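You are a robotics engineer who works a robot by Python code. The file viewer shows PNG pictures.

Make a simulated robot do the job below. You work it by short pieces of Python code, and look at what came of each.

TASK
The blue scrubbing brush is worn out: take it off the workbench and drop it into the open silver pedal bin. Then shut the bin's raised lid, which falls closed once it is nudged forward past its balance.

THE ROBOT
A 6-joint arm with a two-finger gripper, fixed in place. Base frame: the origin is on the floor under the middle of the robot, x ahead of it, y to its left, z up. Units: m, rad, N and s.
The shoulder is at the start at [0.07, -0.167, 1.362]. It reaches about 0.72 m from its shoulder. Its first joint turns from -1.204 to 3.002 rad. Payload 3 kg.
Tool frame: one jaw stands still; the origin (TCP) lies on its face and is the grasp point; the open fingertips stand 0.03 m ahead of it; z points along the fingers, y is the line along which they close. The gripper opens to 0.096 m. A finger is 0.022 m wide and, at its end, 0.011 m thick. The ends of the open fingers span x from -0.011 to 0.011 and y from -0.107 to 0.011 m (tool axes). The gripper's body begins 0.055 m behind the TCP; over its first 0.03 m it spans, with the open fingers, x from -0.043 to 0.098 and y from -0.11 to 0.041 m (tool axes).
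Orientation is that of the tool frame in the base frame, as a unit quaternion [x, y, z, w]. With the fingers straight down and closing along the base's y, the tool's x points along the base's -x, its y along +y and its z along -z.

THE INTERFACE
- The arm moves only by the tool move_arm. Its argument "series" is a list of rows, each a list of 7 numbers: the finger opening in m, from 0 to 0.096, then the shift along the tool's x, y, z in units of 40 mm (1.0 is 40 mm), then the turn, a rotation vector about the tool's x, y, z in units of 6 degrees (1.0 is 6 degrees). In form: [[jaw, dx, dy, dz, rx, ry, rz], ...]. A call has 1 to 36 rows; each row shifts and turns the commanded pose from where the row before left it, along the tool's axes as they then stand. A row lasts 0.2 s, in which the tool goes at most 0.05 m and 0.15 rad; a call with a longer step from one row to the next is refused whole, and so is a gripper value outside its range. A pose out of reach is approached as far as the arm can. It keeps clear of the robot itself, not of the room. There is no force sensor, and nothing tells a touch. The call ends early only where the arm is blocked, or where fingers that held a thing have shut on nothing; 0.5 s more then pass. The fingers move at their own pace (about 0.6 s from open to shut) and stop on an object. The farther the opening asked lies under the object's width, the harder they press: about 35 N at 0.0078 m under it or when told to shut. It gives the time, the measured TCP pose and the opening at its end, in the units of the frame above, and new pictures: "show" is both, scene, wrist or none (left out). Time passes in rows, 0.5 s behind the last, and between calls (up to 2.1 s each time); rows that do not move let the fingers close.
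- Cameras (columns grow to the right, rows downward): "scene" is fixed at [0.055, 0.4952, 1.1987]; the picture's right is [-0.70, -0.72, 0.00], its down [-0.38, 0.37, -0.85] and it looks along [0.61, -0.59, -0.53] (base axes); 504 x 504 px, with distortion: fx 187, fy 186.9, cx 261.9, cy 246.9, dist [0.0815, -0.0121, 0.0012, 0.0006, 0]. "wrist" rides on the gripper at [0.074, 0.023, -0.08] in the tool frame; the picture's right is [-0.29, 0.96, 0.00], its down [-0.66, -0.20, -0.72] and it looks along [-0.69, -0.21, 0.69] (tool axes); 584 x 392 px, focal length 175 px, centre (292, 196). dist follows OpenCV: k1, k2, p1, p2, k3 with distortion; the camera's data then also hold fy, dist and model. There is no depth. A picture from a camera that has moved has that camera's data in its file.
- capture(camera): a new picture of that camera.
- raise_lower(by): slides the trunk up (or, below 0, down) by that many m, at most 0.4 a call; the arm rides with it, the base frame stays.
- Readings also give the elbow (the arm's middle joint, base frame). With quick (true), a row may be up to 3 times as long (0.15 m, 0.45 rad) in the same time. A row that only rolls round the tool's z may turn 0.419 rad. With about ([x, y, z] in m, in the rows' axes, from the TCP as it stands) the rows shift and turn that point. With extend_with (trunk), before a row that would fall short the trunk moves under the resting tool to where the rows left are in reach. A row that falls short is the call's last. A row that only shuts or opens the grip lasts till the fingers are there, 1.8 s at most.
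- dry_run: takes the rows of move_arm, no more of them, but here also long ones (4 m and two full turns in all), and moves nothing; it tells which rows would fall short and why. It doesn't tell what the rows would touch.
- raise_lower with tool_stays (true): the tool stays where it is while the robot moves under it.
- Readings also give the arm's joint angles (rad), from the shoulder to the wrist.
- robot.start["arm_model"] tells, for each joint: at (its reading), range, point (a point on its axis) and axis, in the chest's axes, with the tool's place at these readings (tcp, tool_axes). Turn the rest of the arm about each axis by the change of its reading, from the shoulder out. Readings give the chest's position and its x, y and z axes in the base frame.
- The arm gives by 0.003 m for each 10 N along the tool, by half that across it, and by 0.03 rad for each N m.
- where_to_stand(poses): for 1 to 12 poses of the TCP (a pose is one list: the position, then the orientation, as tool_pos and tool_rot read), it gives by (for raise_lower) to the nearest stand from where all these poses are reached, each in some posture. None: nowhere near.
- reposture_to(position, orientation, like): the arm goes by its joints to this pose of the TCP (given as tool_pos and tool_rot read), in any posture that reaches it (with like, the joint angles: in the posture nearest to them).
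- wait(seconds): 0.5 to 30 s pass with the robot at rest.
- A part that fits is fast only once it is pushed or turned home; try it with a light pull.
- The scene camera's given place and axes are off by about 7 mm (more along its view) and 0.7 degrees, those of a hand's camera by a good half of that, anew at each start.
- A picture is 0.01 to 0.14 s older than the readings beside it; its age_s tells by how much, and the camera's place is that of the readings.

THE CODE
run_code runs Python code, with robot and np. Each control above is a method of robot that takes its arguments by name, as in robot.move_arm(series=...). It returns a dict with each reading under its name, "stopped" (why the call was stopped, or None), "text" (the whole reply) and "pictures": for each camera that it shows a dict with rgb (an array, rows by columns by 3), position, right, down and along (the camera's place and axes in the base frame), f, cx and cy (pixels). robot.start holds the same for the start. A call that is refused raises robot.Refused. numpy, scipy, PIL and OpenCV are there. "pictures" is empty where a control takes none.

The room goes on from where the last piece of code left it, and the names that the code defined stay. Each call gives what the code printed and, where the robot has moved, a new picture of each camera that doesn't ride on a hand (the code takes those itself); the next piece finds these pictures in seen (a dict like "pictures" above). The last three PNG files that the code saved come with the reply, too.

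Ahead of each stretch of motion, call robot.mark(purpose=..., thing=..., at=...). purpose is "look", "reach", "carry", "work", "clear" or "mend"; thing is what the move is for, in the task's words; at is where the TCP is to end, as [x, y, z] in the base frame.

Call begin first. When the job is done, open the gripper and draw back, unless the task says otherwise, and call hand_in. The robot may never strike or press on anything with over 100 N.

Request:
begin()

```text
The code runs in /workdir/runs/start0.
time_s: 0.0
tool_pos: [0.4982, -0.141, 1.0705]
tool_rot: [0.0, 1.0, 0.001, -0.001]
finger_gap: 0.096
joint angles: [0.649, -0.244, 0.0, 1.342, -0.213, -1.997, 0.061]
elbow: [0.2465, -0.1035, 1.1799]
trunk travel left (down, up): [-0.94, 0.0]
chest position: [0.0016, -0.0013, 1.363]
chest axes: [[1.0, 0.0, -0.001], [0.0, 1.0, 0.0011], [0.001, -0.0011, 1.0]]
at 0 s; pictures: scene
```

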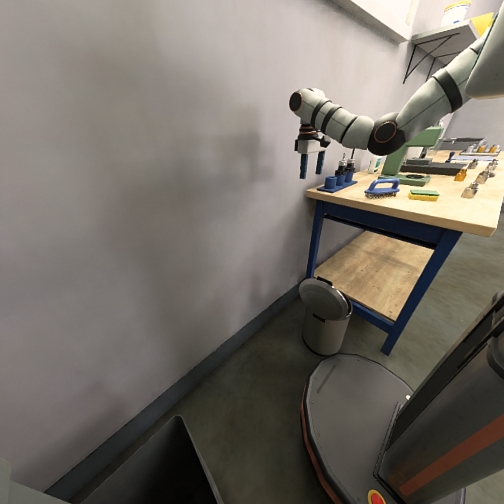

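```python
from PIL import Image
import cv2
print({k:v for k,v in robot.start.items() if k!='pictures'})
s=robot.capture(camera='scene'); w=robot.capture(camera='wrist')
S0=s['pictures']['scene']; W0=w['pictures']['wrist']
print({k:v for k,v in S0.items() if k!='rgb'});print({k:v for k,v in W0.items() if k!='rgb'})
def crop(P,box,sc,name):
    im=Image.fromarray(P['rgb'] if isinstance(P,dict) else P).crop(box); im=im.resize((int(im.width*sc),int(im.height*sc)),Image.BICUBIC); im.save(name)
crop(S0,(290,110,504,250),5,'a.png')
crop(S0,(280,255,400,375),8,'b.png')
crop(W0,(0,0,584,392),2,'c.png')
```

```text
{'stopped': None, 'text': 'time_s: 0.0\ntool_pos: [0.4982, -0.141, 1.0705]\ntool_rot: [0.0, 1.0, 0.001, -0.001]\nfinger_gap: 0.096\njoint angles: [0.649, -0.244, 0.0, 1.342, -0.213, -1.997, 0.061]\nelbow: [0.2465, -0.1035, 1.1799]\ntrunk travel left (down, up): [-0.94, 0.0]\nchest position: [0.0016, -0.0013, 1.363]\nchest axes: [[1.0, 0.0, -0.001], [0.0, 1.0, 0.0011], [0.001, -0.0011, 1.0]]', 'time_s': 0.0, 'tool_pos': [0.4982, -0.141, 1.0705], 'tool_rot': [0.0, 1.0, 0.001, -0.001], 'finger_gap': 0.096, 'joint angles': [0.649, -0.244, 0.0, 1.342, -0.213, -1.997, 0.061], 'elbow': [0.2465, -0.1035, 1.1799], 'trunk travel left (down, up)': [-0.94, 0.0], 'chest position': [0.0016, -0.0013, 1.363], 'chest axes': [[1.0, 0.0, -0.001], [0.0, 1.0, 0.0011], [0.001, -0.0011, 1.0]], 'arm_model': {'at': [0.64961, -0.24435, 0.0, 1.34198, -0.21345, -1.99735, 0.06039], 'range': [[-1.15192, 2.96706], [-0.40143, 2.56563], [0.0, 0.0], [0.03491, 2.51327], [-2.86234, 2.86234], [-2.00713, 2.00713], [-3.00197, 3.00197]], 'point': [[0.0686, -0.1011, 0.0002], [0.0686, -0.1654, 0.0002], [0.1149, -0.1464, -0.0606], [0.2448, -0.1021, -0.1858], [0.3316, -0.091, -0.1757], [0.4965, -0.138, -0.1019],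 [0.4966, -0.1381, -0.1569]], 'axis': [[0.0, -1.0, 0.0011], [-0.7957, -0.0007, -0.6057], [0.0, 0.0, 0.0], [0.1466, -0.9705, -0.1915], [0.9083, 0.0554, 0.4146], [0.0603, -0.9982, 0.0013], [0.0011, -0.0012, -1.0]], 'slides': [False, False, False, False, False, False, False], 'tcp': [0.4967, -0.1382, -0.2919], 'tool_axes': [[-1.0, 0.0, -0.0011], [0.0, 1.0, -0.0012], [0.0011, -0.0012, -1.0]]}}
{'position': array([0.055 , 0.4952, 1.1987]), 'right': array([-0.6963, -0.7178,  0.    ]), 'down': array([-0.3777,  0.3664, -0.8504]), 'along': array([ 0.6104, -0.5921, -0.5262]), 'f': 187.0, 'cx': 261.9, 'cy': 246.9, 'fy': 186.9, 'dist': array([ 0.0815, -0.0121,  0.0012,  0.0006,  0.    ]), 'model': 'radial', 'age_s': 0.044}
{'position': array([ 0.4262, -0.1181,  1.1483]), 'right': array([2.942e-01, 9.557e-01, 4.000e-04]), 'down': array([ 0.6604, -0.2035,  0.7229]), 'along': array([ 0.6909, -0.2124, -0.691 ]), 'f': 174.8, 'cx': 292.0, 'cy': 196.0, 'age_s': 0.04}
at 0 s; pictures: a.png, b.png, c.png
```

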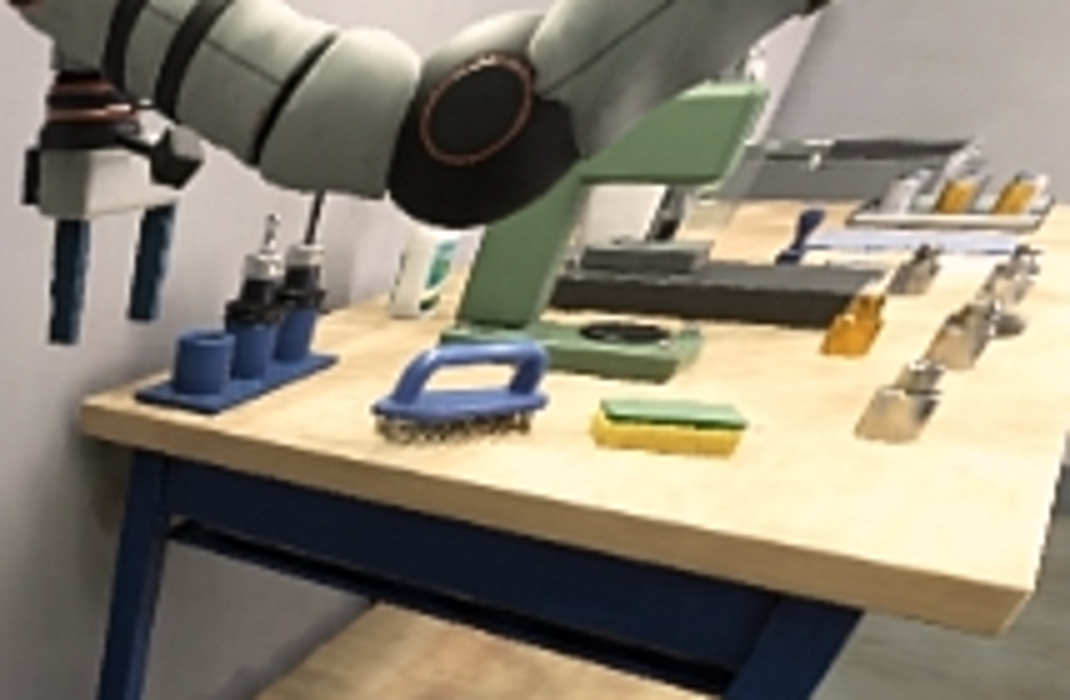

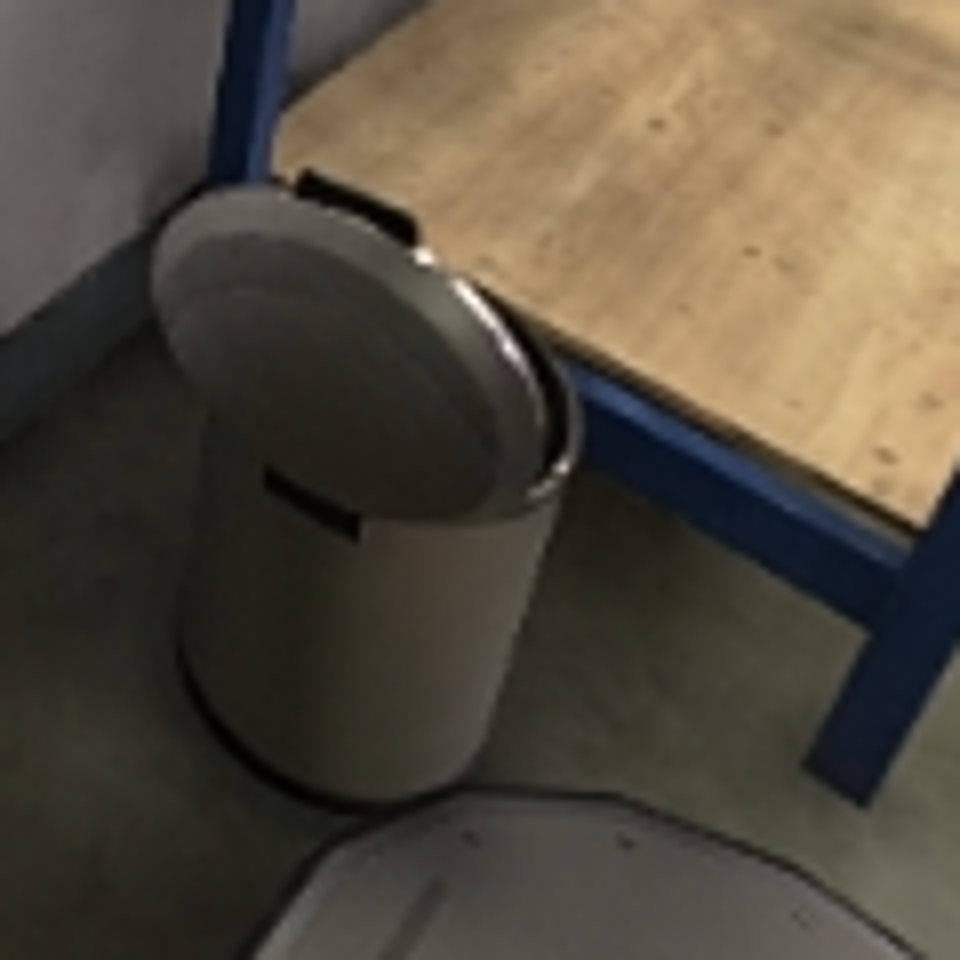

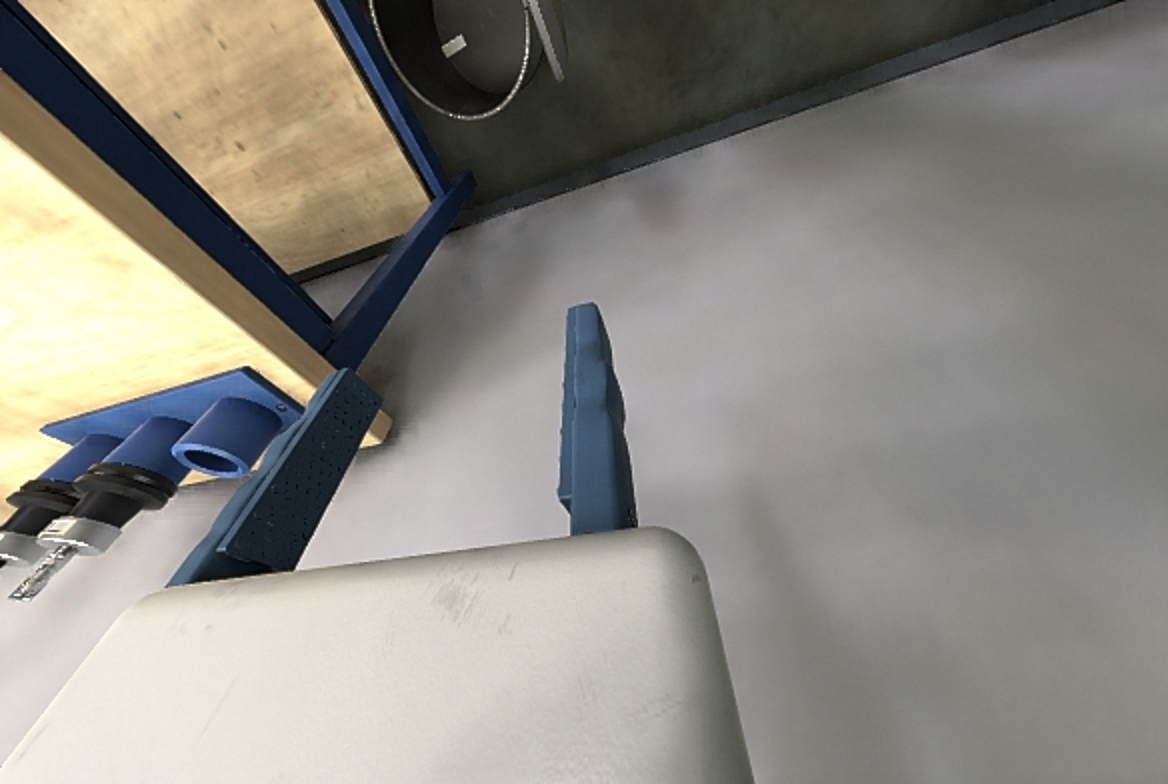

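```python
from scipy.spatial.transform import Rotation as Rot, Slerp
from scipy.optimize import least_squares
np.set_printoptions(precision=4,suppress=True)
def KD(P):
    K=np.array([[P['f'],0,P['cx']],[0,P.get('fy',P['f']),P['cy']],[0,0,1.]]); D=np.array(P.get('dist',np.zeros(5)),float); return K,D
def ray(P,u,v):
    K,D=KD(P); x,y=cv2.undistortPoints(np.array([[[u,v]]],float),K,D)[0,0]
    d=x*np.array(P['right'])+y*np.array(P['down'])+np.array(P['along']); return np.array(P['position']),d/np.linalg.norm(d)
def proj(P,X):
    K,D=KD(P); X=np.atleast_2d(X)-np.array(P['position']); C=np.stack([X@P['right'],X@P['down'],X@P['along']],1)
    return cv2.projectPoints(C.astype(float),np.zeros(3),np.zeros(3),K,D)[0][:,0]
def onz(P,u,v,z):
    o,d=ray(P,u,v); return o+d*(z-o[2])/d[2]
def tri(*obs):
    A=np.zeros((3,3));b=np.zeros(3);rs=[ray(*o) for o in obs]
    for o,d in rs:
        M=np.eye(3)-np.outer(d,d);A+=M;b+=M@o
    X=np.linalg.solve(A,b); return X,[round(float(np.linalg.norm(np.cross(X-o,d))),4) for o,d in rs]
a=lambda x,y:(S0,290+x/5,110+y/5)
b=lambda x,y:(S0,280+x/8,255+y/8)
c=lambda x,y:(W0,x/2,y/2)
print('corner top',tri(a(82,404),c(381,444)))
print('corner bot',tri(a(82,432),c(393,421)))
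print('rack corner',tri(a(215,408),c(245,368)))
print('cup top',tri(a(205,336),c(212,460)))
print('leg foot',onz(*c(470,172),0),onz(*c(477,186),0), onz(*b(865,808),0),onz(*b(803,768),0))
for z in (0.85,0.88,0.9,0.92):
    print(z,[onz(*a(*p),z) for p in [(82,404),(1030,592),(380,442),(530,432)]],onz(*c(381,444),z),onz(*c(0,132),z))
print('bin bottom',[onz(*b(*p),0) for p in [(178,660),(215,735),(280,790),(350,812),(440,795)]])
crop(W0,(160,0,320,100),7,'a.png')
crop(S0,(355,170,405,205),20,'b.png')
```

```text
corner top (array([ 0.6784, -0.4582,  0.9   ]), [0.0096, 0.0096])
corner bot (array([ 0.6702, -0.4496,  0.8715]), [0.0116, 0.0116])
rack corner (array([ 0.5357, -0.4916,  0.9092]), [0.0106, 0.0106])
cup top (array([ 0.5891, -0.5477,  0.967 ]), [0.0087, 0.0087])
leg foot [ 0.6059 -0.5149  0.    ] [ 0.6438 -0.5139  0.    ] [ 0.0021 -0.526   0.    ] [ 0.0429 -0.5245  0.    ]
0.85 [array([ 0.7672, -0.6135,  0.85  ]), array([-0.0659, -0.6354,  0.85  ]), array([ 0.4236, -0.708 ,  0.85  ]), array([ 0.3171, -0.8563,  0.85  ])] [ 0.7422 -0.5257  0.85  ] [ 0.3554 -0.5203  0.85  ]
0.88 [array([ 0.7059, -0.5181,  0.88  ]), array([-0.0555, -0.5381,  0.88  ]), array([ 0.3919, -0.6045,  0.88  ]), array([ 0.2945, -0.7401,  0.88  ])] [ 0.7104 -0.4847  0.88  ] [ 0.3625 -0.4799  0.88  ]
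0.9 [array([ 0.6651, -0.4545,  0.9   ]), array([-0.0486, -0.4733,  0.9   ]), array([ 0.3708, -0.5355,  0.9   ]), array([ 0.2795, -0.6625,  0.9   ])] [ 0.6892 -0.4574  0.9   ] [ 0.3673 -0.4529  0.9   ]
0.92 [array([ 0.6242, -0.3909,  0.92  ]), array([-0.0417, -0.4084,  0.92  ]), array([ 0.3496, -0.4665,  0.92  ]), array([ 0.2645, -0.585 ,  0.92  ])] [ 0.668  -0.4301  0.92  ] [ 0.372  -0.4259  0.92  ]
bin bottom [array([ 0.4222, -0.24  ,  0.    ]), array([ 0.3653, -0.2092,  0.    ]), array([ 0.3068, -0.2099, -0.    ]), array([ 0.2617, -0.2348,  0.    ]), array([ 0.2213, -0.2972,  0.    ])]
at 0 s; pictures: a.png, b.png
```

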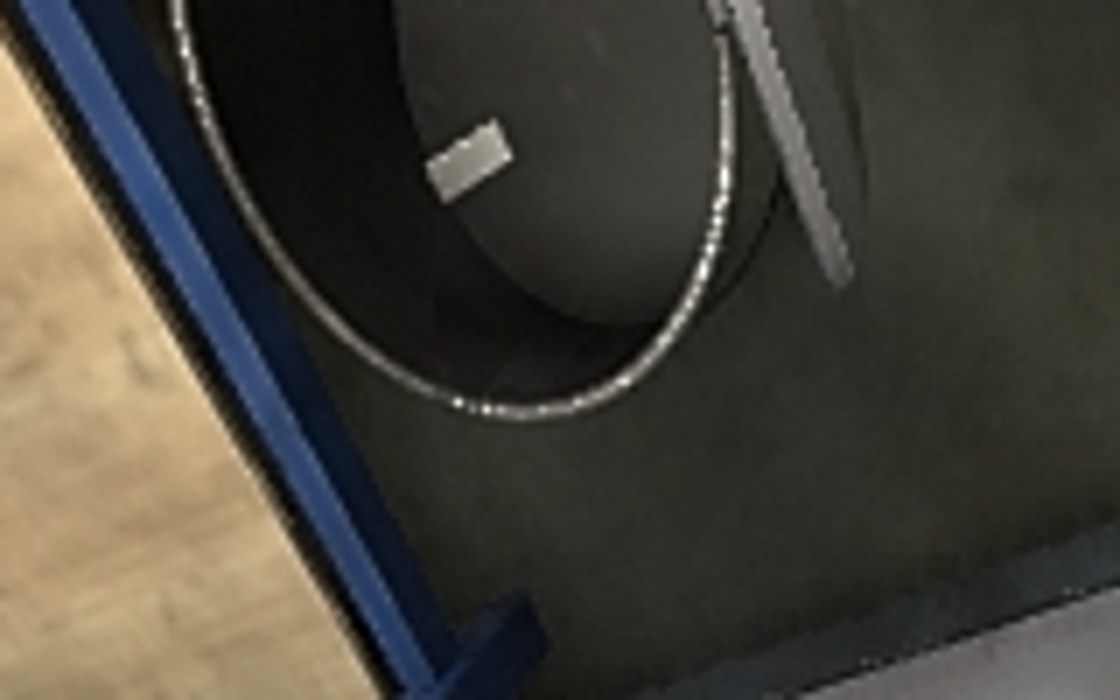

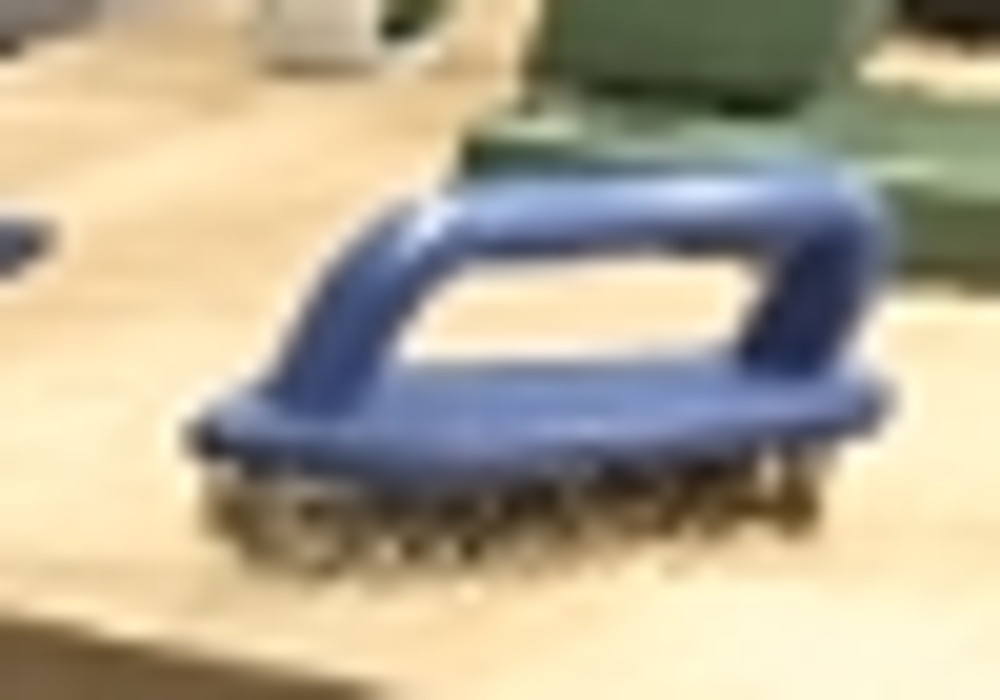

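```python
wa=lambda x,y:(W0,160+x/7-.5,y/7-.5)
b=lambda x,y:(S0,280+x/8-.5,255+y/8-.5)
rimw=[(178,5),(195,100),(235,190),(290,275),(370,355),(460,403),(540,413),(625,382),(690,310),(720,210),(728,110),(724,45)]
def circfit(P):
    P=np.array(P)[:,:2];A=np.c_[2*P,np.ones(len(P))];s=np.linalg.lstsq(A,(P**2).sum(1),rcond=None)[0];return s[:2],np.sqrt(s[2]+s[:2]@s[:2])
for z in (0.25,0.3,0.33,0.36,0.4,0.45):
    cc,r=circfit([onz(*wa(*p),z) for p in rimw])
    print(z,cc,r,[np.linalg.norm(onz(*b(*p),z)[:2]-cc).round(3) for p in [(575,420),(563,467),(535,492),(555,365),(500,303)]])
print(circfit([onz(*b(*p),0) for p in [(178,660),(215,735),(280,790),(350,812),(440,795)]]))
print(circfit([onz(*wa(*p),0.02) for p in [(395,10),(408,110),(460,225),(530,295),(600,325),(655,322)]]))
for y in (-0.16,-0.18,-0.2,-0.22):
    out=[]
    for p in [(305,172),(415,222),(268,470),(358,520),(152,265),(548,430)]:
        o,d=ray(*b(*p)); out.append(o+d*(y-o[1])/d[1])
    print(y,out)
bb=lambda x,y:(S0,355+x/20-.5,170+y/20-.5)
for z in (0.92,0.93):print(z,[onz(*bb(*p),z) for p in [(185,435),(895,400),(430,475)]])
for z in (0.96,0.97,0.98):print(z,[onz(*bb(*p),z) for p in [(430,225),(830,205)]])
print([onz(*bb(*p),0.9) for p in [(215,530),(320,572),(480,560),(810,535)]])
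print('wall',[onz(*c(*p),0) for p in [(480,208),(800,100),(1060,0)]])
print('green',[onz(*a(*p),0.9) for p in [(665,382),(545,372),(700,355)]])
print('sponge',[onz(*a(*p),0.9) for p in [(595,445),(735,455)]])
```

```text
0.25 [ 0.351  -0.3414] 0.134909698958996 [np.float64(0.166), np.float64(0.138), np.float64(0.115), np.float64(0.189), np.float64(0.213)]
0.3 [ 0.3552 -0.3289] 0.12740053170089655 [np.float64(0.147), np.float64(0.132), np.float64(0.119), np.float64(0.158), np.float64(0.171)]
0.33 [ 0.3577 -0.3215] 0.12289503134603721 [np.float64(0.14), np.float64(0.134), np.float64(0.127), np.float64(0.143), np.float64(0.147)]
0.36 [ 0.3602 -0.314 ] 0.11838953099117856 [np.float64(0.137), np.float64(0.139), np.float64(0.138), np.float64(0.132), np.float64(0.126)]
0.4 [ 0.3636 -0.3041] 0.11238219718469987 [np.float64(0.141), np.float64(0.152), np.float64(0.157), np.float64(0.124), np.float64(0.103)]
0.45 [ 0.3677 -0.2917] 0.10487302992660252 [np.float64(0.156), np.float64(0.175), np.float64(0.184), np.float64(0.128), np.float64(0.089)]
(array([ 0.3425, -0.3279]), np.float64(0.12131975433539209))
(array([ 0.359 , -0.3241]), np.float64(0.11595985061666832))
-0.16 [array([ 0.3589, -0.16  ,  0.6226]), array([ 0.2924, -0.16  ,  0.6285]), array([ 0.3456, -0.16  ,  0.3781]), array([ 0.2834, -0.16  ,  0.3887]), array([ 0.4503, -0.16  ,  0.4855]), array([ 0.2004, -0.16  ,  0.5426])]
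-0.18 [array([ 0.3682, -0.18  ,  0.605 ]), array([ 0.2997, -0.18  ,  0.6111]), array([ 0.3545, -0.18  ,  0.353 ]), array([ 0.2904, -0.18  ,  0.3639]), array([ 0.4623, -0.18  ,  0.4637]), array([ 0.2048, -0.18  ,  0.5226])]
-0.2 [array([ 0.3775, -0.2   ,  0.5874]), array([ 0.3069, -0.2   ,  0.5937]), array([ 0.3634, -0.2   ,  0.328 ]), array([ 0.2974, -0.2   ,  0.3392]), array([ 0.4744, -0.2   ,  0.442 ]), array([ 0.2093, -0.2   ,  0.5026])]
-0.22 [array([ 0.3868, -0.22  ,  0.5698]), array([ 0.3142, -0.22  ,  0.5763]), array([ 0.3723, -0.22  ,  0.3029]), array([ 0.3043, -0.22  ,  0.3145]), array([ 0.4865, -0.22  ,  0.4202]), array([ 0.2137, -0.22  ,  0.4826])]
0.92 [array([ 0.4052, -0.5801,  0.92  ]), array([ 0.2898, -0.7247,  0.92  ]), array([ 0.3481, -0.5817,  0.92  ])]
0.93 [array([ 0.3926, -0.5415,  0.93  ]), array([ 0.2813, -0.6809,  0.93  ]), array([ 0.3376, -0.543 ,  0.93  ])]
0.96 [array([ 0.3897, -0.6634,  0.96  ]), array([ 0.3241, -0.7461,  0.96  ])]
0.97 [array([ 0.3757, -0.6149,  0.97  ]), array([ 0.3128, -0.6941,  0.97  ])]
0.98 [array([ 0.3617, -0.5663,  0.98  ]), array([ 0.3015, -0.6421,  0.98  ])]
[array([ 0.3893, -0.5736,  0.9   ]), array([ 0.3572, -0.5546,  0.9   ]), array([ 0.3333, -0.5896,  0.9   ]), array([ 0.2837, -0.6623,  0.9   ])]
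wall [array([ 0.7003, -0.5356,  0.    ]), array([0.711, 0.368, 0.   ]), array([0.6947, 0.8894, 0.    ])]
green [array([ 0.2338, -0.9617,  0.9   ]), array([ 0.3416, -0.9356,  0.9   ]), array([ 0.2349, -1.1351,  0.9   ])]
sponge [array([ 0.2245, -0.6545,  0.9   ]), array([ 0.131 , -0.6974,  0.9   ])]
at 0 s; pictures: none, as the robot has not moved
```

```python
AM=robot.start['arm_model']
def fk(q,chest):
    T=np.eye(4);pts=[]
    for i in range(7):
        p=np.array(AM['point'][i]);ax=np.array(AM['axis'][i])
        pts.append((T@np.r_[p,1])[:3]+chest)
        R=Rot.from_rotvec(ax*(q[i]-AM['at'][i])).as_matrix();M=np.eye(4);M[:3,:3]=R;M[:3,3]=p-R@p;T=T@M
    return (T@np.r_[AM['tcp'],1])[:3]+chest, T[:3,:3]@np.array(AM['tool_axes']).T, np.array(pts)
idx=[0,1,3,4,5,6];rg=np.array(AM['range'])[idx]
def ik(p,R,q0,chest):
    def f(x):
        q=np.zeros(7);q[idx]=x;pp,RR,_=fk(q,chest);return np.r_[pp-p,0.2*Rot.from_matrix(RR@R.as_matrix().T).as_rotvec()]
    r=least_squares(f,np.clip(np.array(q0)[idx],rg[:,0]+1e-4,rg[:,1]-1e-4),bounds=(rg[:,0],rg[:,1]));q=np.zeros(7);q[idx]=r.x
    return q,np.linalg.norm(r.fun)
Rdown=Rot.from_quat([0,1,0,0])
def Ry(deg): return Rot.from_euler('z',deg,degrees=True)*Rdown
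ch=np.array(robot.start['chest position']);q=robot.start['joint angles']
for p,yaw,dz in [((0.41,-0.38,1.07),25,0),((0.30,-0.58,1.07),51,0),((0.325,-0.6,0.97),51,0),((0.325,-0.6,1.02),51,0),((0.34,-0.32,1.02),51,0),((0.34,-0.32,0.8),51,0),((0.34,-0.32,0.75),51,0),((0.34,-0.32,0.40),51,-0.4),((0.34,-0.32,0.68),51,-0.4),((0.34,-0.1,0.68),51,-0.4),((0.34,-0.1,0.59),51,-0.4)]:
    c_=ch+[0,0,dz];q,e=ik(np.array(p),Ry(yaw),q,c_);pts=fk(q,c_)[2];print(p,dz,q,round(e,4),'elbow',pts[3],'wrist',pts[5])
def rows_from(p0,R0,poses,jaws):
    rows=[];p=np.array(p0,float);R=R0
    for (pp,RR),j in zip(poses,jaws):
        d=R.inv().apply(np.array(pp)-p)/0.04;r=(R.inv()*RR).as_rotvec()/np.radians(6)
        rows.append([float(j),*map(float,d),*map(float,r)]);p=np.array(pp);R=RR
    return rows
def ease(n):
    t=np.arange(1,n+1)/n; return 0.35*t+0.65*(3*t**2-2*t**3)
def line(p0,R0,p1,R1,n):
    sl=Slerp([0,1],Rot.concatenate([R0,R1]));return [(np.array(p0)+(np.array(p1)-np.array(p0))*t,sl(min(t,1))) for t in ease(n)]
st=robot.start
p0=np.array(st['tool_pos']);R0=Rot.from_quat(st['tool_rot'])
P=line(p0,R0,(0.31,-0.59,1.065),Ry(51),14)
rows=rows_from(p0,R0,P,[0.096]*14)
print(robot.dry_run(series=rows)['text'])
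```

```text
(0.41, -0.38, 1.07) 0 [ 0.2902  0.6766  0.      1.7236  0.7134 -1.9794 -0.3319] 0.0 elbow [ 0.1554 -0.3312  1.1753] wrist [ 0.41 -0.38  1.26]
(0.3, -0.58, 1.07) 0 [-0.4413  1.6053  0.      1.2896  1.7382 -1.1685 -1.1997] 0.0031 elbow [ 0.099  -0.429   1.3599] wrist [ 0.3033 -0.5824  1.2592]
(0.325, -0.6, 0.97) 0 [ 0.6928  0.8471  0.      0.3647  0.6341 -1.3024 -1.6969] 0.0059 elbow [ 0.2026 -0.3635  1.2474] wrist [ 0.3209 -0.5934  1.1616]
(0.325, -0.6, 1.02) 0 [ 0.4719  0.965   0.      0.758   0.8234 -1.5164 -1.531 ] 0.0 elbow [ 0.1628 -0.3826  1.2429] wrist [ 0.3251 -0.5999  1.21  ]
(0.34, -0.32, 1.02) 0 [-0.1247  0.6863  0.      2.0904  0.7136 -1.8481 -0.5566] 0.0 elbow [ 0.0725 -0.3332  1.1585] wrist [ 0.34 -0.32  1.21]
(0.34, -0.32, 0.8) 0 [ 0.0695  0.2409  0.      1.1097  0.2599 -1.1941 -1.0049] 0.0 elbow [ 0.1156 -0.2296  1.111 ] wrist [ 0.34 -0.32  0.99]
(0.34, -0.32, 0.75) 0 [ 0.2914  0.197   0.      0.5806  0.2442 -0.8933 -1.1025] 0.0 elbow [ 0.1708 -0.2183  1.1248] wrist [ 0.34 -0.32  0.94]
(0.34, -0.32, 0.4) -0.4 [ 0.0695  0.2409  0.      1.1097  0.2599 -1.1941 -1.0049] 0.0 elbow [ 0.1156 -0.2296  0.711 ] wrist [ 0.34 -0.32  0.59]
(0.34, -0.32, 0.68) -0.4 [-0.1444  1.0667  0.      2.2449  1.0812 -1.7582 -0.3   ] 0.0 elbow [ 0.0793 -0.3967  0.834 ] wrist [ 0.34 -0.32  0.87]
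(0.34, -0.1, 0.68) -0.4 [ 0.067  -0.4014  0.      2.0757 -0.3243 -2.0071 -1.0435] 0.0685 elbow [ 0.1141 -0.0644  0.7239] wrist [ 0.341  -0.1602  0.8274]
(0.34, -0.1, 0.59) -0.4 [ 0.0381 -0.4014  0.      1.8638 -0.3258 -1.9354 -0.9769] 0.0326 elbow [ 0.1072 -0.0644  0.7228] wrist [ 0.3584 -0.14    0.7728]
would fall short: row 1, 2, 3, 4, 5, 6, 7, 8, 9, 10, 11, 12, 13, 14 (row 1: joint 5 at its end (1 is at the shoulder); short by 0.005 m and 0.0 rad; another posture of the arm reaches the last pose; with extend_with the robot looks for a place from which the rows are in reach)
at 0 s; pictures: scene
```

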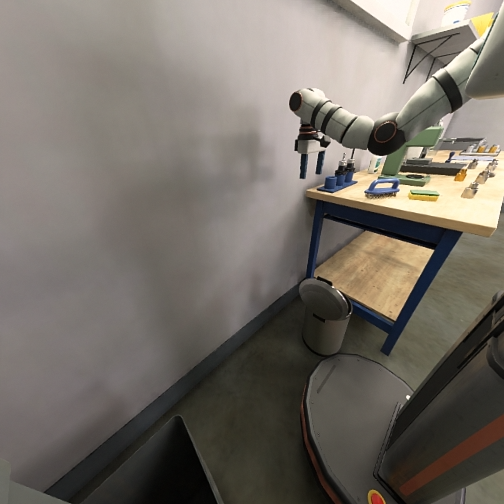

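```python
def lean(deg,azdeg):
    # fingers lean by deg toward the azimuth
    az=np.radians(azdeg); return Rot.from_rotvec(np.radians(deg)*np.array([np.sin(az),-np.cos(az),0]))
def chk(P,q,chest,every=1):
    for i,(p,R) in enumerate(P):
        q,e=ik(np.array(p),R,q,np.array(chest));pts=fk(q,np.array(chest))[2]
        if i%every==0 or i==len(P)-1 or e>1e-3: print(i,np.array(p).round(3),q[idx].round(2),round(e,4),'el',pts[3].round(3),'wr',pts[5].round(3))
    return q
Rg=lean(10,-75)*Ry(51);print(Rg.as_matrix())
p1=np.array([0.325,-0.585,1.05])
n=16
P=line(p0,R0,p1,Rg,n)
t=ease(n)
P=[(p+np.array([0.02,0,-0.012])*np.sin(np.pi*tt),lean(9*np.sin(np.pi*tt),0)*R) for (p,R),tt in zip(P,t)]
q=chk(P,st['joint angles'],ch)
chk([((0.326,-0.602,0.975),Rg),((0.335,-0.62,0.97),Rg)],q,ch)
rows=rows_from(p0,R0,P,[0.096]*4+[0.07]*12)
print(np.linalg.norm(np.array(rows)[:,1:4],axis=1).max()*.04,np.linalg.norm(np.array(rows)[:,4:],axis=1).max()*np.radians(6))
print(robot.dry_run(series=rows)['text'])
```

```text
[[-0.6316 -0.774   0.0449]
 [-0.7685  0.6174 -0.1677]
 [ 0.1021 -0.1405 -0.9848]]
0 [ 0.495 -0.154  1.069] [ 0.63 -0.21  1.38 -0.19 -2.    0.02] 0.0 el [ 0.243 -0.112  1.171] wr [ 0.493 -0.153  1.259]
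1 [ 0.49  -0.173  1.066] [ 0.59 -0.16  1.44 -0.16 -2.   -0.04] 0.0 el [ 0.237 -0.124  1.163] wr [ 0.484 -0.171  1.256]
2 [ 0.484 -0.197  1.063] [ 0.55 -0.1   1.51 -0.12 -2.   -0.11] 0.0 el [ 0.23  -0.14   1.155] wr [ 0.474 -0.193  1.253]
3 [ 0.477 -0.225  1.06 ] [ 0.5  -0.02  1.58 -0.05 -1.99 -0.18] 0.0 el [ 0.22  -0.162  1.146] wr [ 0.461 -0.219  1.249]
4 [ 0.468 -0.256  1.056] [ 0.44  0.09  1.64  0.04 -1.97 -0.24] 0.0 el [ 0.207 -0.19   1.138] wr [ 0.447 -0.248  1.245]
5 [ 0.457 -0.291  1.053] [ 0.38  0.22  1.7   0.17 -1.94 -0.29] 0.0 el [ 0.19  -0.224  1.135] wr [ 0.432 -0.279  1.241]
6 [ 0.445 -0.326  1.05 ] [ 0.3   0.37  1.74  0.31 -1.89 -0.33] 0.0 el [ 0.17  -0.262  1.138] wr [ 0.417 -0.312  1.238]
7 [ 0.432 -0.363  1.048] [ 0.22  0.54  1.77  0.47 -1.81 -0.36] 0.0 el [ 0.147 -0.302  1.15 ] wr [ 0.402 -0.346  1.235]
8 [ 0.417 -0.4    1.047] [ 0.14  0.72  1.77  0.63 -1.71 -0.4 ] 0.0 el [ 0.124 -0.341  1.172] wr [ 0.387 -0.38   1.234]
9 [ 0.401 -0.435  1.046] [ 0.04  0.9   1.75  0.78 -1.59 -0.45] 0.0 el [ 0.104 -0.373  1.202] wr [ 0.373 -0.413  1.233]
10 [ 0.385 -0.47   1.047] [-0.06  1.07  1.71  0.92 -1.46 -0.52] 0.0 el [ 0.09  -0.397  1.236] wr [ 0.36  -0.445  1.233]
11 [ 0.369 -0.501  1.047] [-0.16  1.21  1.65  1.05 -1.34 -0.61] 0.0 el [ 0.083 -0.413  1.269] wr [ 0.348 -0.474  1.234]
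12 [ 0.354 -0.529  1.048] [-0.24  1.32  1.58  1.16 -1.25 -0.72] 0.0 el [ 0.082 -0.421  1.294] wr [ 0.337 -0.501  1.235]
13 [ 0.342 -0.553  1.049] [-0.28  1.38  1.51  1.23 -1.2  -0.83] 0.0 el [ 0.083 -0.424  1.307] wr [ 0.328 -0.523  1.236]
14 [ 0.332 -0.572  1.049] [-0.27  1.38  1.44  1.25 -1.2  -0.94] 0.0 el [ 0.083 -0.424  1.307] wr [ 0.321 -0.541  1.237]
15 [ 0.325 -0.585  1.05 ] [-0.24  1.36  1.38  1.24 -1.23 -1.03] 0.0 el [ 0.084 -0.423  1.303] wr [ 0.317 -0.553  1.237]
0 [ 0.326 -0.602  0.975] [ 0.22  0.93  0.93  0.78 -1.28 -1.37] 0.0 el [ 0.132 -0.377  1.216] wr [ 0.318 -0.57   1.162]
1 [ 0.335 -0.62   0.97 ] [ 0.7   0.82  0.34  0.53 -1.14 -1.66] 0.0008 el [ 0.206 -0.359  1.245] wr [ 0.326 -0.587  1.157]
0.03958468574487609 0.0751200168924336
every row is in reach
at 0 s; pictures: scene
```

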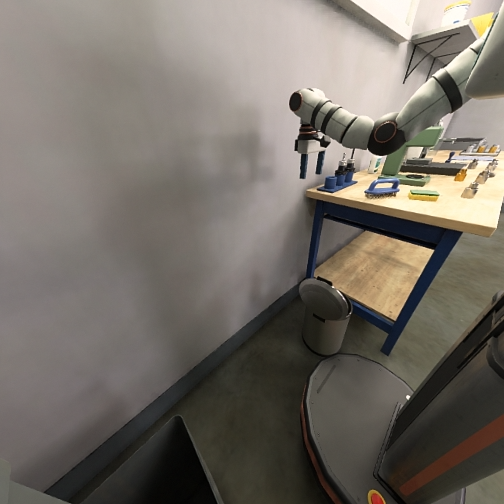

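```python
robot.mark(purpose='reach',thing='blue scrubbing brush',at=[float(x) for x in p1])
st=robot.move_arm(series=rows,show='both');print(st['text'])
W1=st['pictures']['wrist'];S1=st['pictures']['scene']
crop(W1,(0,0,584,392),2,'a.png')
crop(S1,(340,110,440,210),10,'b.png')
```

```text
time_s: 3.9
tool_pos: [0.3253, -0.5826, 1.0476]
tool_rot: [-0.427, 0.9, -0.088, -0.015]
finger_gap: 0.07
joint angles: [-0.326, 1.428, 0.0, 1.422, 1.299, -1.161, -0.976]
elbow: [0.0814, -0.4256, 1.3187]
joints allow a turn about the tool's z of: [4.014, -1.92]
trunk travel left (down, up): [-0.94, 0.0]
chest position: [-0.0001, -0.0042, 1.3627]
chest axes: [[1.0, 0.0, -0.0002], [0.0, 1.0, 0.0029], [0.0002, -0.0029, 1.0]]
at 4 s; pictures: scene, a.png, b.png
```

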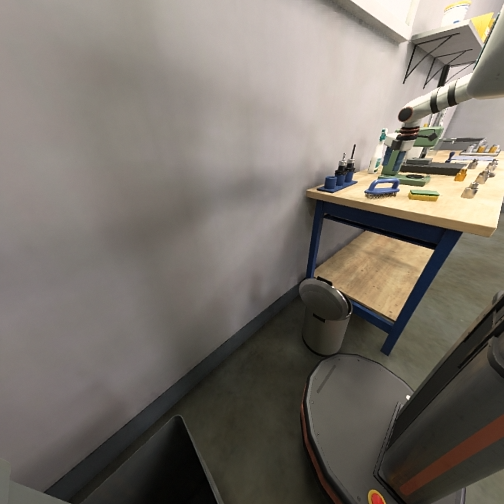

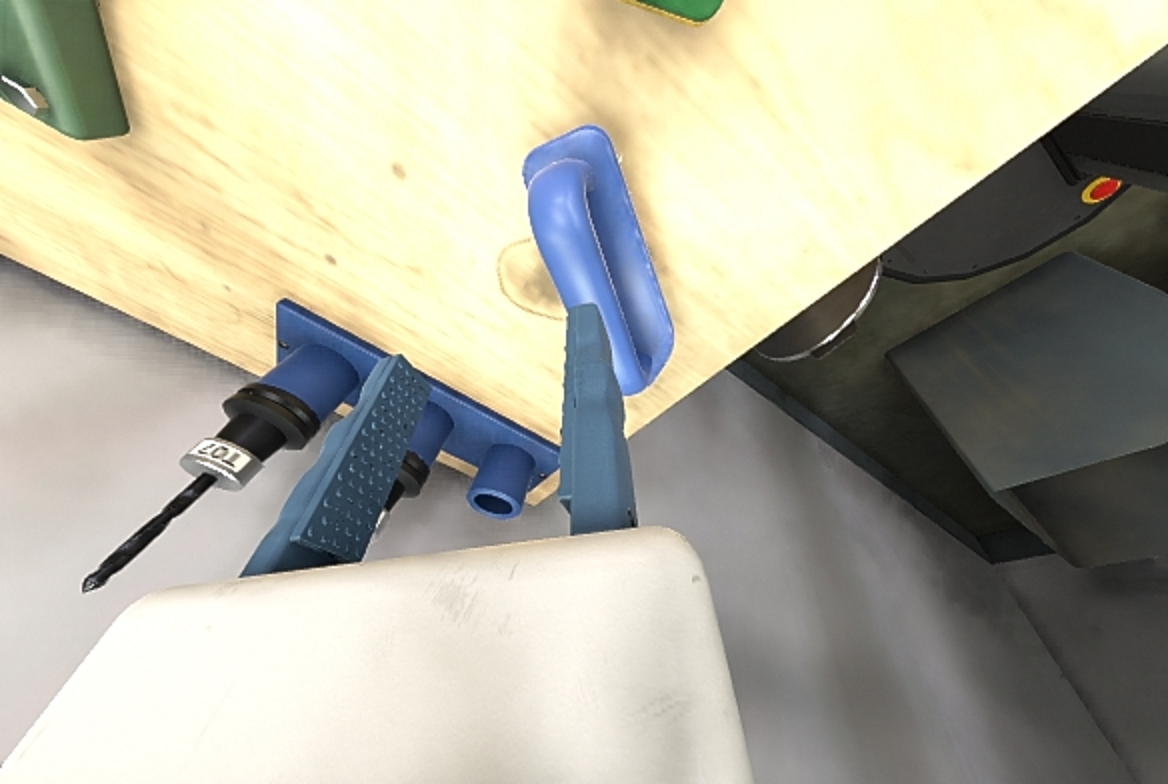

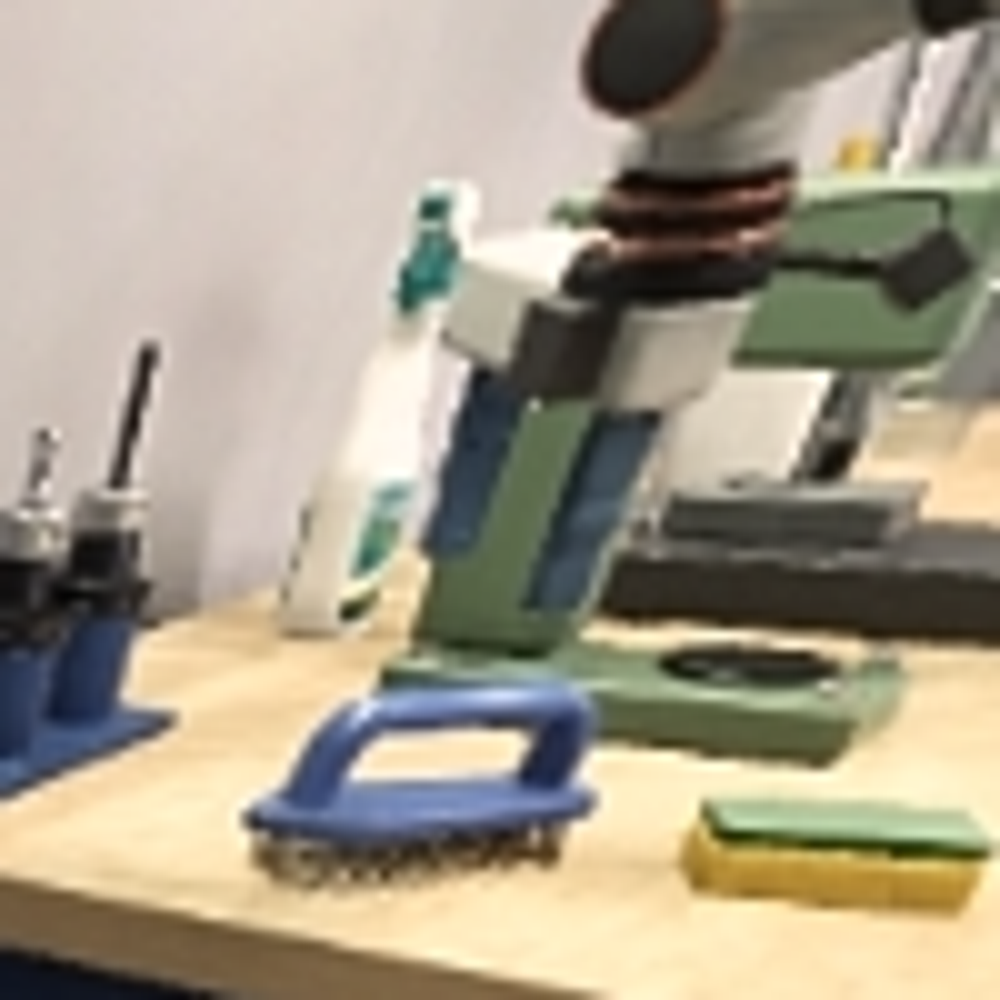

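```python
w1=lambda x,y:(W1,x/2-.5,y/2-.5)
s1=lambda x,y:(S1,340+x/10-.5,110+y/10-.5)
c=lambda x,y:(W0,x/2-.5,y/2-.5)
Rc=Rot.from_quat(st['tool_rot']);pc=np.array(st['tool_pos'])
tips=[pc+Rc.apply([0,0.0055,0.03]),pc+Rc.apply([0,-0.0755,0.03])]
print('tips scene',(proj(S1,tips)+.5-[340,110])*10,'wrist',(proj(W1,[pc+Rc.apply([0.011,0,0.03]),pc+Rc.apply([0.011,0.011,0.03]),pc+Rc.apply([0.011,-0.07,0.03]),pc+Rc.apply([-0.011,-0.07,0.03])])+.5)*2)
print('corner',tri(w1(528,500),c(381,444)))
print('cup',tri(w1(493,502),c(212,460)), (proj(S1,tri(w1(493,502),c(212,460))[0])+.5-[290,110])*5)
print('rack c',tri(w1(283,300),c(41,430)),(proj(S1,tri(w1(283,300),c(41,430))[0])+.5-[340,110])*10)
print('handle rear',tri(w1(556,205),s1(565,705)))
print('handle front',tri(w1(625,370),s1(365,712)))
print('base rear corner',tri(w1(600,130),s1(595,795)))
for z in (0.96,0.97,0.98):
    print(z,[onz(*w1(*p),z) for p in [(529,210),(585,200),(545,265),(600,255),(565,305),(612,300),(640,375),(622,390)]])
# top-down remaps
def topdown(P,z,x0,x1,y0,y1,res):
    xs=np.arange(x1,x0,-res);ys=np.arange(y1,y0,-res);X,Y=np.meshgrid(xs,ys,indexing='ij')
    uv=proj(P,np.c_[X.ravel(),Y.ravel(),np.full(X.size,z)]).reshape(*X.shape,2).astype(np.float32)
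    im=cv2.remap(P['rgb'],uv[...,0],uv[...,1],cv2.INTER_CUBIC)
    for x in np.arange(np.ceil(x0/0.05)*0.05,x1,0.05):
        r=int(round((x1-x)/res));cv2.line(im,(0,r),(im.shape[1],r),(255,0,0),1);cv2.putText(im,'x%.2f'%x,(2,r-2),0,0.45,(255,0,0))
    for y in np.arange(np.ceil(y0/0.05)*0.05,y1,0.05):
        r=int(round((y1-y)/res));cv2.line(im,(r,0),(r,im.shape[0]),(255,0,0),1);cv2.putText(im,'y%.2f'%y,(r+2,12),0,0.45,(255,0,0))
    return im
Image.fromarray(np.hstack([topdown(W1,z,0.23,0.43,-0.70,-0.46,0.0004) for z in (0.928,0.972)])).save('a.png')
crop(W1,(240,50,360,210),6,'b.png')
```

```text
tips scene [[502.866  632.3808]
 [402.4006 576.5438]] wrist [[580.815  298.36  ]
 [610.7454 290.1601]
 [413.7139 344.1398]
 [445.1212 381.7641]]
corner (array([ 0.6939, -0.466 ,  0.8934]), [0.0001, 0.0001])
cup (array([ 0.5915, -0.535 ,  0.9673]), [0.0004, 0.0004]) [[191.3268 342.5971]]
rack c (array([ 0.5417, -0.7774,  0.9116]), [0.0012, 0.0012]) [[142.0352 726.7348]]
handle rear (array([ 0.3037, -0.6218,  0.9851]), [0.0073, 0.0073])
handle front (array([ 0.3576, -0.5493,  0.9843]), [0.001, 0.001])
base rear corner (array([ 0.2803, -0.6236,  0.9461]), [0.0083, 0.0083])
0.96 [array([ 0.3301, -0.6317,  0.96  ]), array([ 0.3107, -0.6125,  0.96  ]), array([ 0.3484, -0.6125,  0.96  ]), array([ 0.3266, -0.5928,  0.96  ]), array([ 0.3613, -0.5921,  0.96  ]), array([ 0.3423, -0.5735,  0.96  ]), array([ 0.3723, -0.5289,  0.96  ]), array([ 0.3899, -0.5294,  0.96  ])]
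0.97 [array([ 0.3259, -0.6306,  0.97  ]), array([ 0.3077, -0.6126,  0.97  ]), array([ 0.3432, -0.6125,  0.97  ]), array([ 0.3226, -0.5939,  0.97  ]), array([ 0.3553, -0.5933,  0.97  ]), array([ 0.3374, -0.5758,  0.97  ]), array([ 0.3656, -0.5338,  0.97  ]), array([ 0.3823, -0.5342,  0.97  ])]
0.98 [array([ 0.3217, -0.6295,  0.98  ]), array([ 0.3046, -0.6126,  0.98  ]), array([ 0.3379, -0.6125,  0.98  ]), array([ 0.3186, -0.5951,  0.98  ]), array([ 0.3493, -0.5945,  0.98  ]), array([ 0.3325, -0.5781,  0.98  ]), array([ 0.359 , -0.5387,  0.98  ]), array([ 0.3746, -0.5391,  0.98  ])]
at 4 s; pictures: a.png, b.png
```

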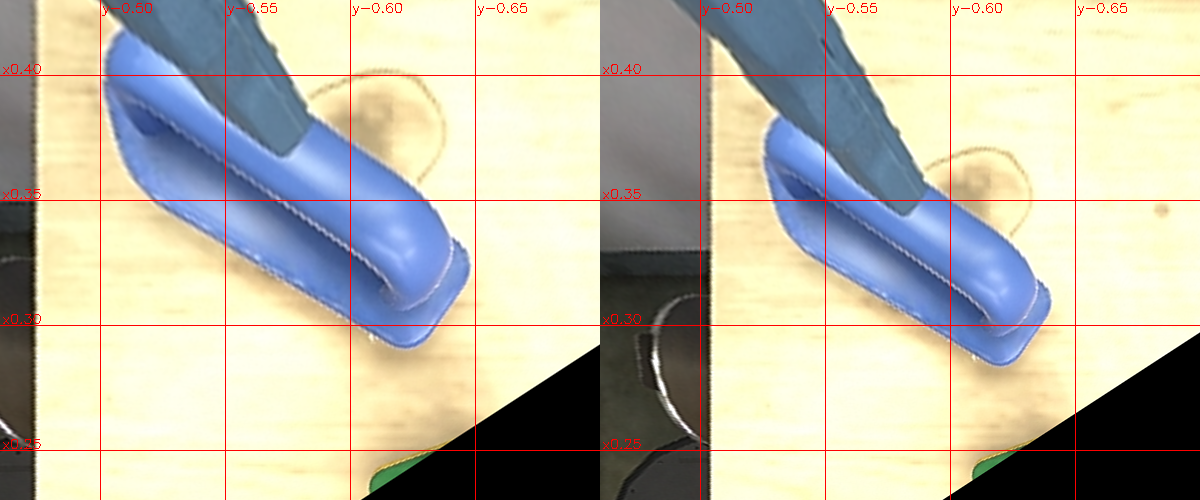

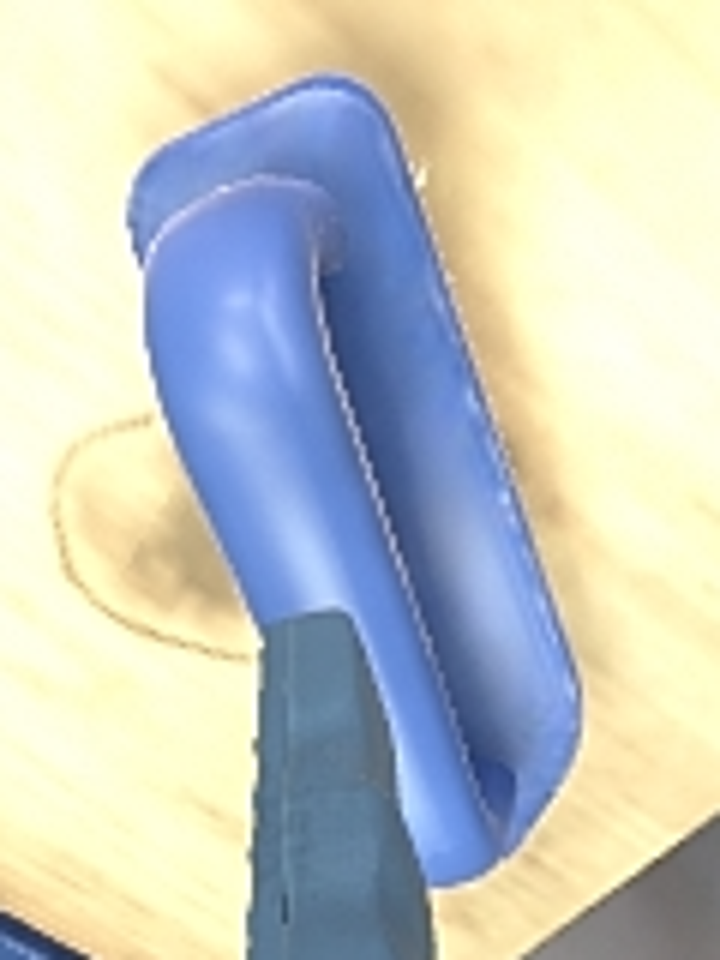

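```python
a=lambda x,y:(S0,290+x/5-.5,110+y/5-.5)
def corr(P,x):
    B=np.array([P['right'],P['down'],P['along']]).T;B2=B@Rot.from_rotvec(x[3:6]).as_matrix()
    Q=dict(P);Q['position']=np.array(P['position'])+B@x[:3];Q['right'],Q['down'],Q['along']=B2.T;return Q
known=[(a(62,342),p0+R0.apply([0,0.0055,0.03])),(a(142,319),p0+R0.apply([0,-0.1015,0.03])),
(s1(550,608),tips[0]),(s1(446,554),tips[1]),
(w1(568,307),pc+Rc.apply([0.011,0,0.03])),(w1(597,301),pc+Rc.apply([0.011,0.011,0.03])),(w1(399,353),pc+Rc.apply([0.011,-0.07,0.03])),(w1(432,390),pc+Rc.apply([-0.011,-0.07,0.03])),
(c(349,368),p0+R0.apply([0.011,-0.096,0.03])),(c(384,402),p0+R0.apply([-0.011,-0.096,0.03]))]
shared=[[w1(528,500),c(381,444),a(82,404)],[w1(493,502),c(212,460),a(205,336)],[w1(283,300),c(41,430),s1(175,713)],[w1(84,591),s1(152,342)],
[w1(556,205),s1(565,705)],[w1(625,370),s1(365,712)],[w1(128,133),s1(381,690)]]
wt=[1,1,1,1,0.4,0.4,0.2]
X0=np.array([tri(*s)[0] for s in shared])
def CC(P,x): return corr(P,x[:6] if 'dist' in P else x[6:12])
def res(x):
    r=[x[:3]/[0.005,0.005,0.008],x[3:6]/0.009,x[6:9]/0.003,x[9:12]/0.005]
    for (P,u,v),X in known: r.append((proj(CC(P,x),X)[0]-[u,v])/(0.5 if 'dist' in P else 1.2))
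    for s,X,w_ in zip(shared,x[12:].reshape(-1,3),wt):
        for P,u,v in s: r.append(w_*(proj(CC(P,x),X)[0]-[u,v])/(0.5 if 'dist' in P else 1.0))
    return np.concatenate(r)
sol=least_squares(res,np.r_[np.zeros(12),X0.ravel()],x_scale=0.01);cal=sol.x[:12]
print(cal,sol.x[12:].reshape(-1,3),sol.fun.round(1),sep='\n')
C=lambda o:(CC(o[0],cal),o[1],o[2])
W1c=CC(W1,cal);S1c=CC(S1,cal)
hr,hf=sol.x[12:].reshape(-1,3)[4:6]
ax=(hf-hr);ax[2]=0;ax/=np.linalg.norm(ax);nrm=np.array([-ax[1],ax[0],0]);print(np.degrees(np.arctan2(ax[1],ax[0])))
def onplane(o,p,n):
    o,d=ray(*C(o));return o+d*((p-o)@n)/(d@n)
for nme,p in dict(top=(470,686),bot=(465,727),basetop=(440,798),nose=(245,818),rear=(575,790),floor=(410,865)).items(): print(nme,onplane(s1(*p),hr,nrm))
Image.fromarray(np.hstack([topdown(W1c,z,0.23,0.43,-0.70,-0.46,0.0004) for z in (0.928,0.972)])).save('a.png')
```

```text
[-0.0013 -0.0033  0.0029 -0.0035 -0.0135  0.0085  0.0046 -0.0028 -0.0026
  0.0001 -0.0003  0.0028]
[[ 0.6925 -0.4636  0.8906]
 [ 0.5899 -0.5329  0.9653]
 [ 0.539  -0.7776  0.9081]
 [ 0.5894 -0.7305  1.1109]
 [ 0.3102 -0.6199  0.9715]
 [ 0.3635 -0.5414  0.9711]
 [ 0.4558 -0.8605  0.9163]]
[-0.3 -0.7  0.4 -0.4 -1.5  0.9  1.5 -0.9 -0.9  0.  -0.1  0.6  0.4 -0.8
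 -0.  -0.5 -0.7  0.3 -0.7  0.   0.1  0.5  0.1 -0.3  2.8 -0.2  2.2 -0.5
 -2.7 -0.2 -1.7 -0.1 -0.1  0.2 -0.2 -0.2 -0.2  0.1 -0.   0.3 -0.   0.4
  0.3  0.9 -0.5  0.8  0.2 -0.6  0.7  0.6  0.1 -0.3 -0.  -1.  -0.   0.
  0.   0.  -0.2  0.5  0.7  0.8 -0.   0.1  0.2  0.2]
55.82445370207332
top [ 0.3395 -0.5768  0.984 ]
bot [ 0.3368 -0.5807  0.9653]
basetop [ 0.3368 -0.5807  0.9325]
nose [ 0.3919 -0.4996  0.9309]
rear [ 0.2978 -0.6382  0.9307]
floor [ 0.3387 -0.5778  0.9005]
at 4 s; pictures: a.png
```

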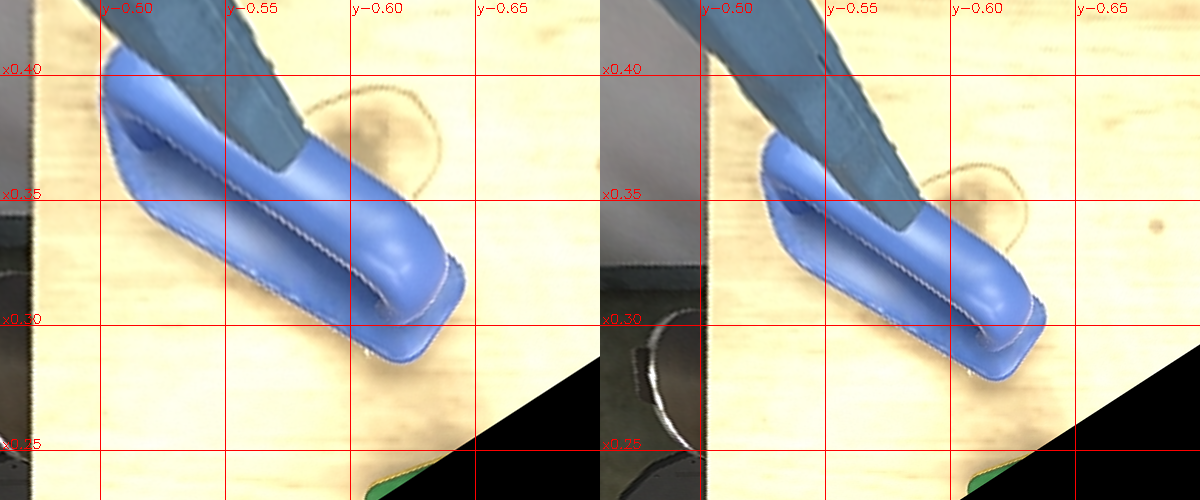

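```python
def cur(): return np.array(st['tool_pos']),Rot.from_quat(st['tool_rot'])
def bez(ctrl,t):
    c_=[np.array(x,float) for x in ctrl]
    while len(c_)>1: c_=[(1-t)*u+t*v for u,v in zip(c_[:-1],c_[1:])]
    return c_[0]
hc=np.array([0.3385,-0.578,0.974])
Rg=lean(5,236)*Ry(56)
pg=hc+0.015*nrm
pc,Rc=cur()
sl=Slerp([0,1],Rot.concatenate([Rc,Rg]))
ctrl=[pc,pg+0.012*nrm+[0,0,0.06],pg+0.008*nrm+[0,0,0.02],pg]
P=[(bez(ctrl,t),sl(min(1,2*t))) for t in ease(8)]
for p,R in P:
    tp=p+R.apply([0,0,0.03]);print(((tp-hc)@nrm).round(4),tp[2].round(4))
chk(P,st['joint angles'],st['chest position'])
rows=rows_from(pc,Rc,P,[0.07]*4+[0.055]*4)
d=robot.dry_run(series=rows)['text'];print(d)
if 'every row' in d:
    robot.mark(purpose='reach',thing='blue scrubbing brush',at=[float(x) for x in pg])
    st=robot.move_arm(series=rows,show='both');print(st['text'],pg)
    W2=st['pictures']['wrist'];S2=st['pictures']['scene']
    crop(W2,(0,0,584,392),2,'a.png');crop(S2,(340,110,440,210),10,'b.png')
```

```text
0.0085 1.0147
0.0141 1.0076
0.0188 0.9968
0.0217 0.9833
0.021 0.9694
0.019 0.9573
0.0166 0.9487
0.015 0.9441
0 [ 0.324 -0.579  1.044] [-0.24  1.34  1.41  1.22 -1.24 -1.02] 0.0 el [ 0.081 -0.425  1.298] wr [ 0.317 -0.549  1.232]
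1 [ 0.321 -0.574  1.037] [-0.16  1.27  1.38  1.17 -1.32 -1.07] 0.0 el [ 0.083 -0.42   1.281] wr [ 0.319 -0.548  1.226]
2 [ 0.32  -0.569  1.027] [-0.05  1.16  1.32  1.08 -1.42 -1.16] 0.0 el [ 0.091 -0.411  1.258] wr [ 0.323 -0.55   1.216]
3 [ 0.32  -0.567  1.013] [ 0.08  1.05  1.22  0.97 -1.5  -1.28] 0.0 el [ 0.106 -0.398  1.236] wr [ 0.329 -0.553  1.202]
4 [ 0.321 -0.567  0.999] [ 0.12  1.    1.16  0.91 -1.49 -1.31] 0.0 el [ 0.113 -0.39   1.225] wr [ 0.33  -0.553  1.189]
5 [ 0.323 -0.567  0.987] [ 0.18  0.95  1.09  0.85 -1.48 -1.36] 0.0 el [ 0.123 -0.383  1.217] wr [ 0.332 -0.554  1.176]
6 [ 0.325 -0.569  0.979] [ 0.23  0.91  1.02  0.8  -1.46 -1.4 ] 0.0 el [ 0.132 -0.377  1.212] wr [ 0.334 -0.555  1.168]
7 [ 0.326 -0.57   0.974] [ 0.26  0.89  0.98  0.77 -1.45 -1.42] 0.0 el [ 0.138 -0.373  1.21 ] wr [ 0.335 -0.556  1.163]
every row is in reach
time_s: 6.6
tool_pos: [0.3254, -0.5704, 0.9762]
tool_rot: [-0.469, 0.882, -0.018, -0.039]
finger_gap: 0.0549
joint angles: [0.241, 0.908, 0.0, 0.998, 0.792, -1.466, -1.412]
elbow: [0.1366, -0.3739, 1.2141]
joints allow a turn about the tool's z of: [4.363, -1.571]
trunk travel left (down, up): [-0.94, 0.0]
chest position: [-0.0001, -0.0043, 1.3627]
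chest axes: [[1.0, 0.0, -0.0002], [0.0, 1.0, 0.003], [0.0002, -0.003, 1.0]] [ 0.3261 -0.5696  0.974 ]
at 7 s; pictures: scene, a.png, b.png
```

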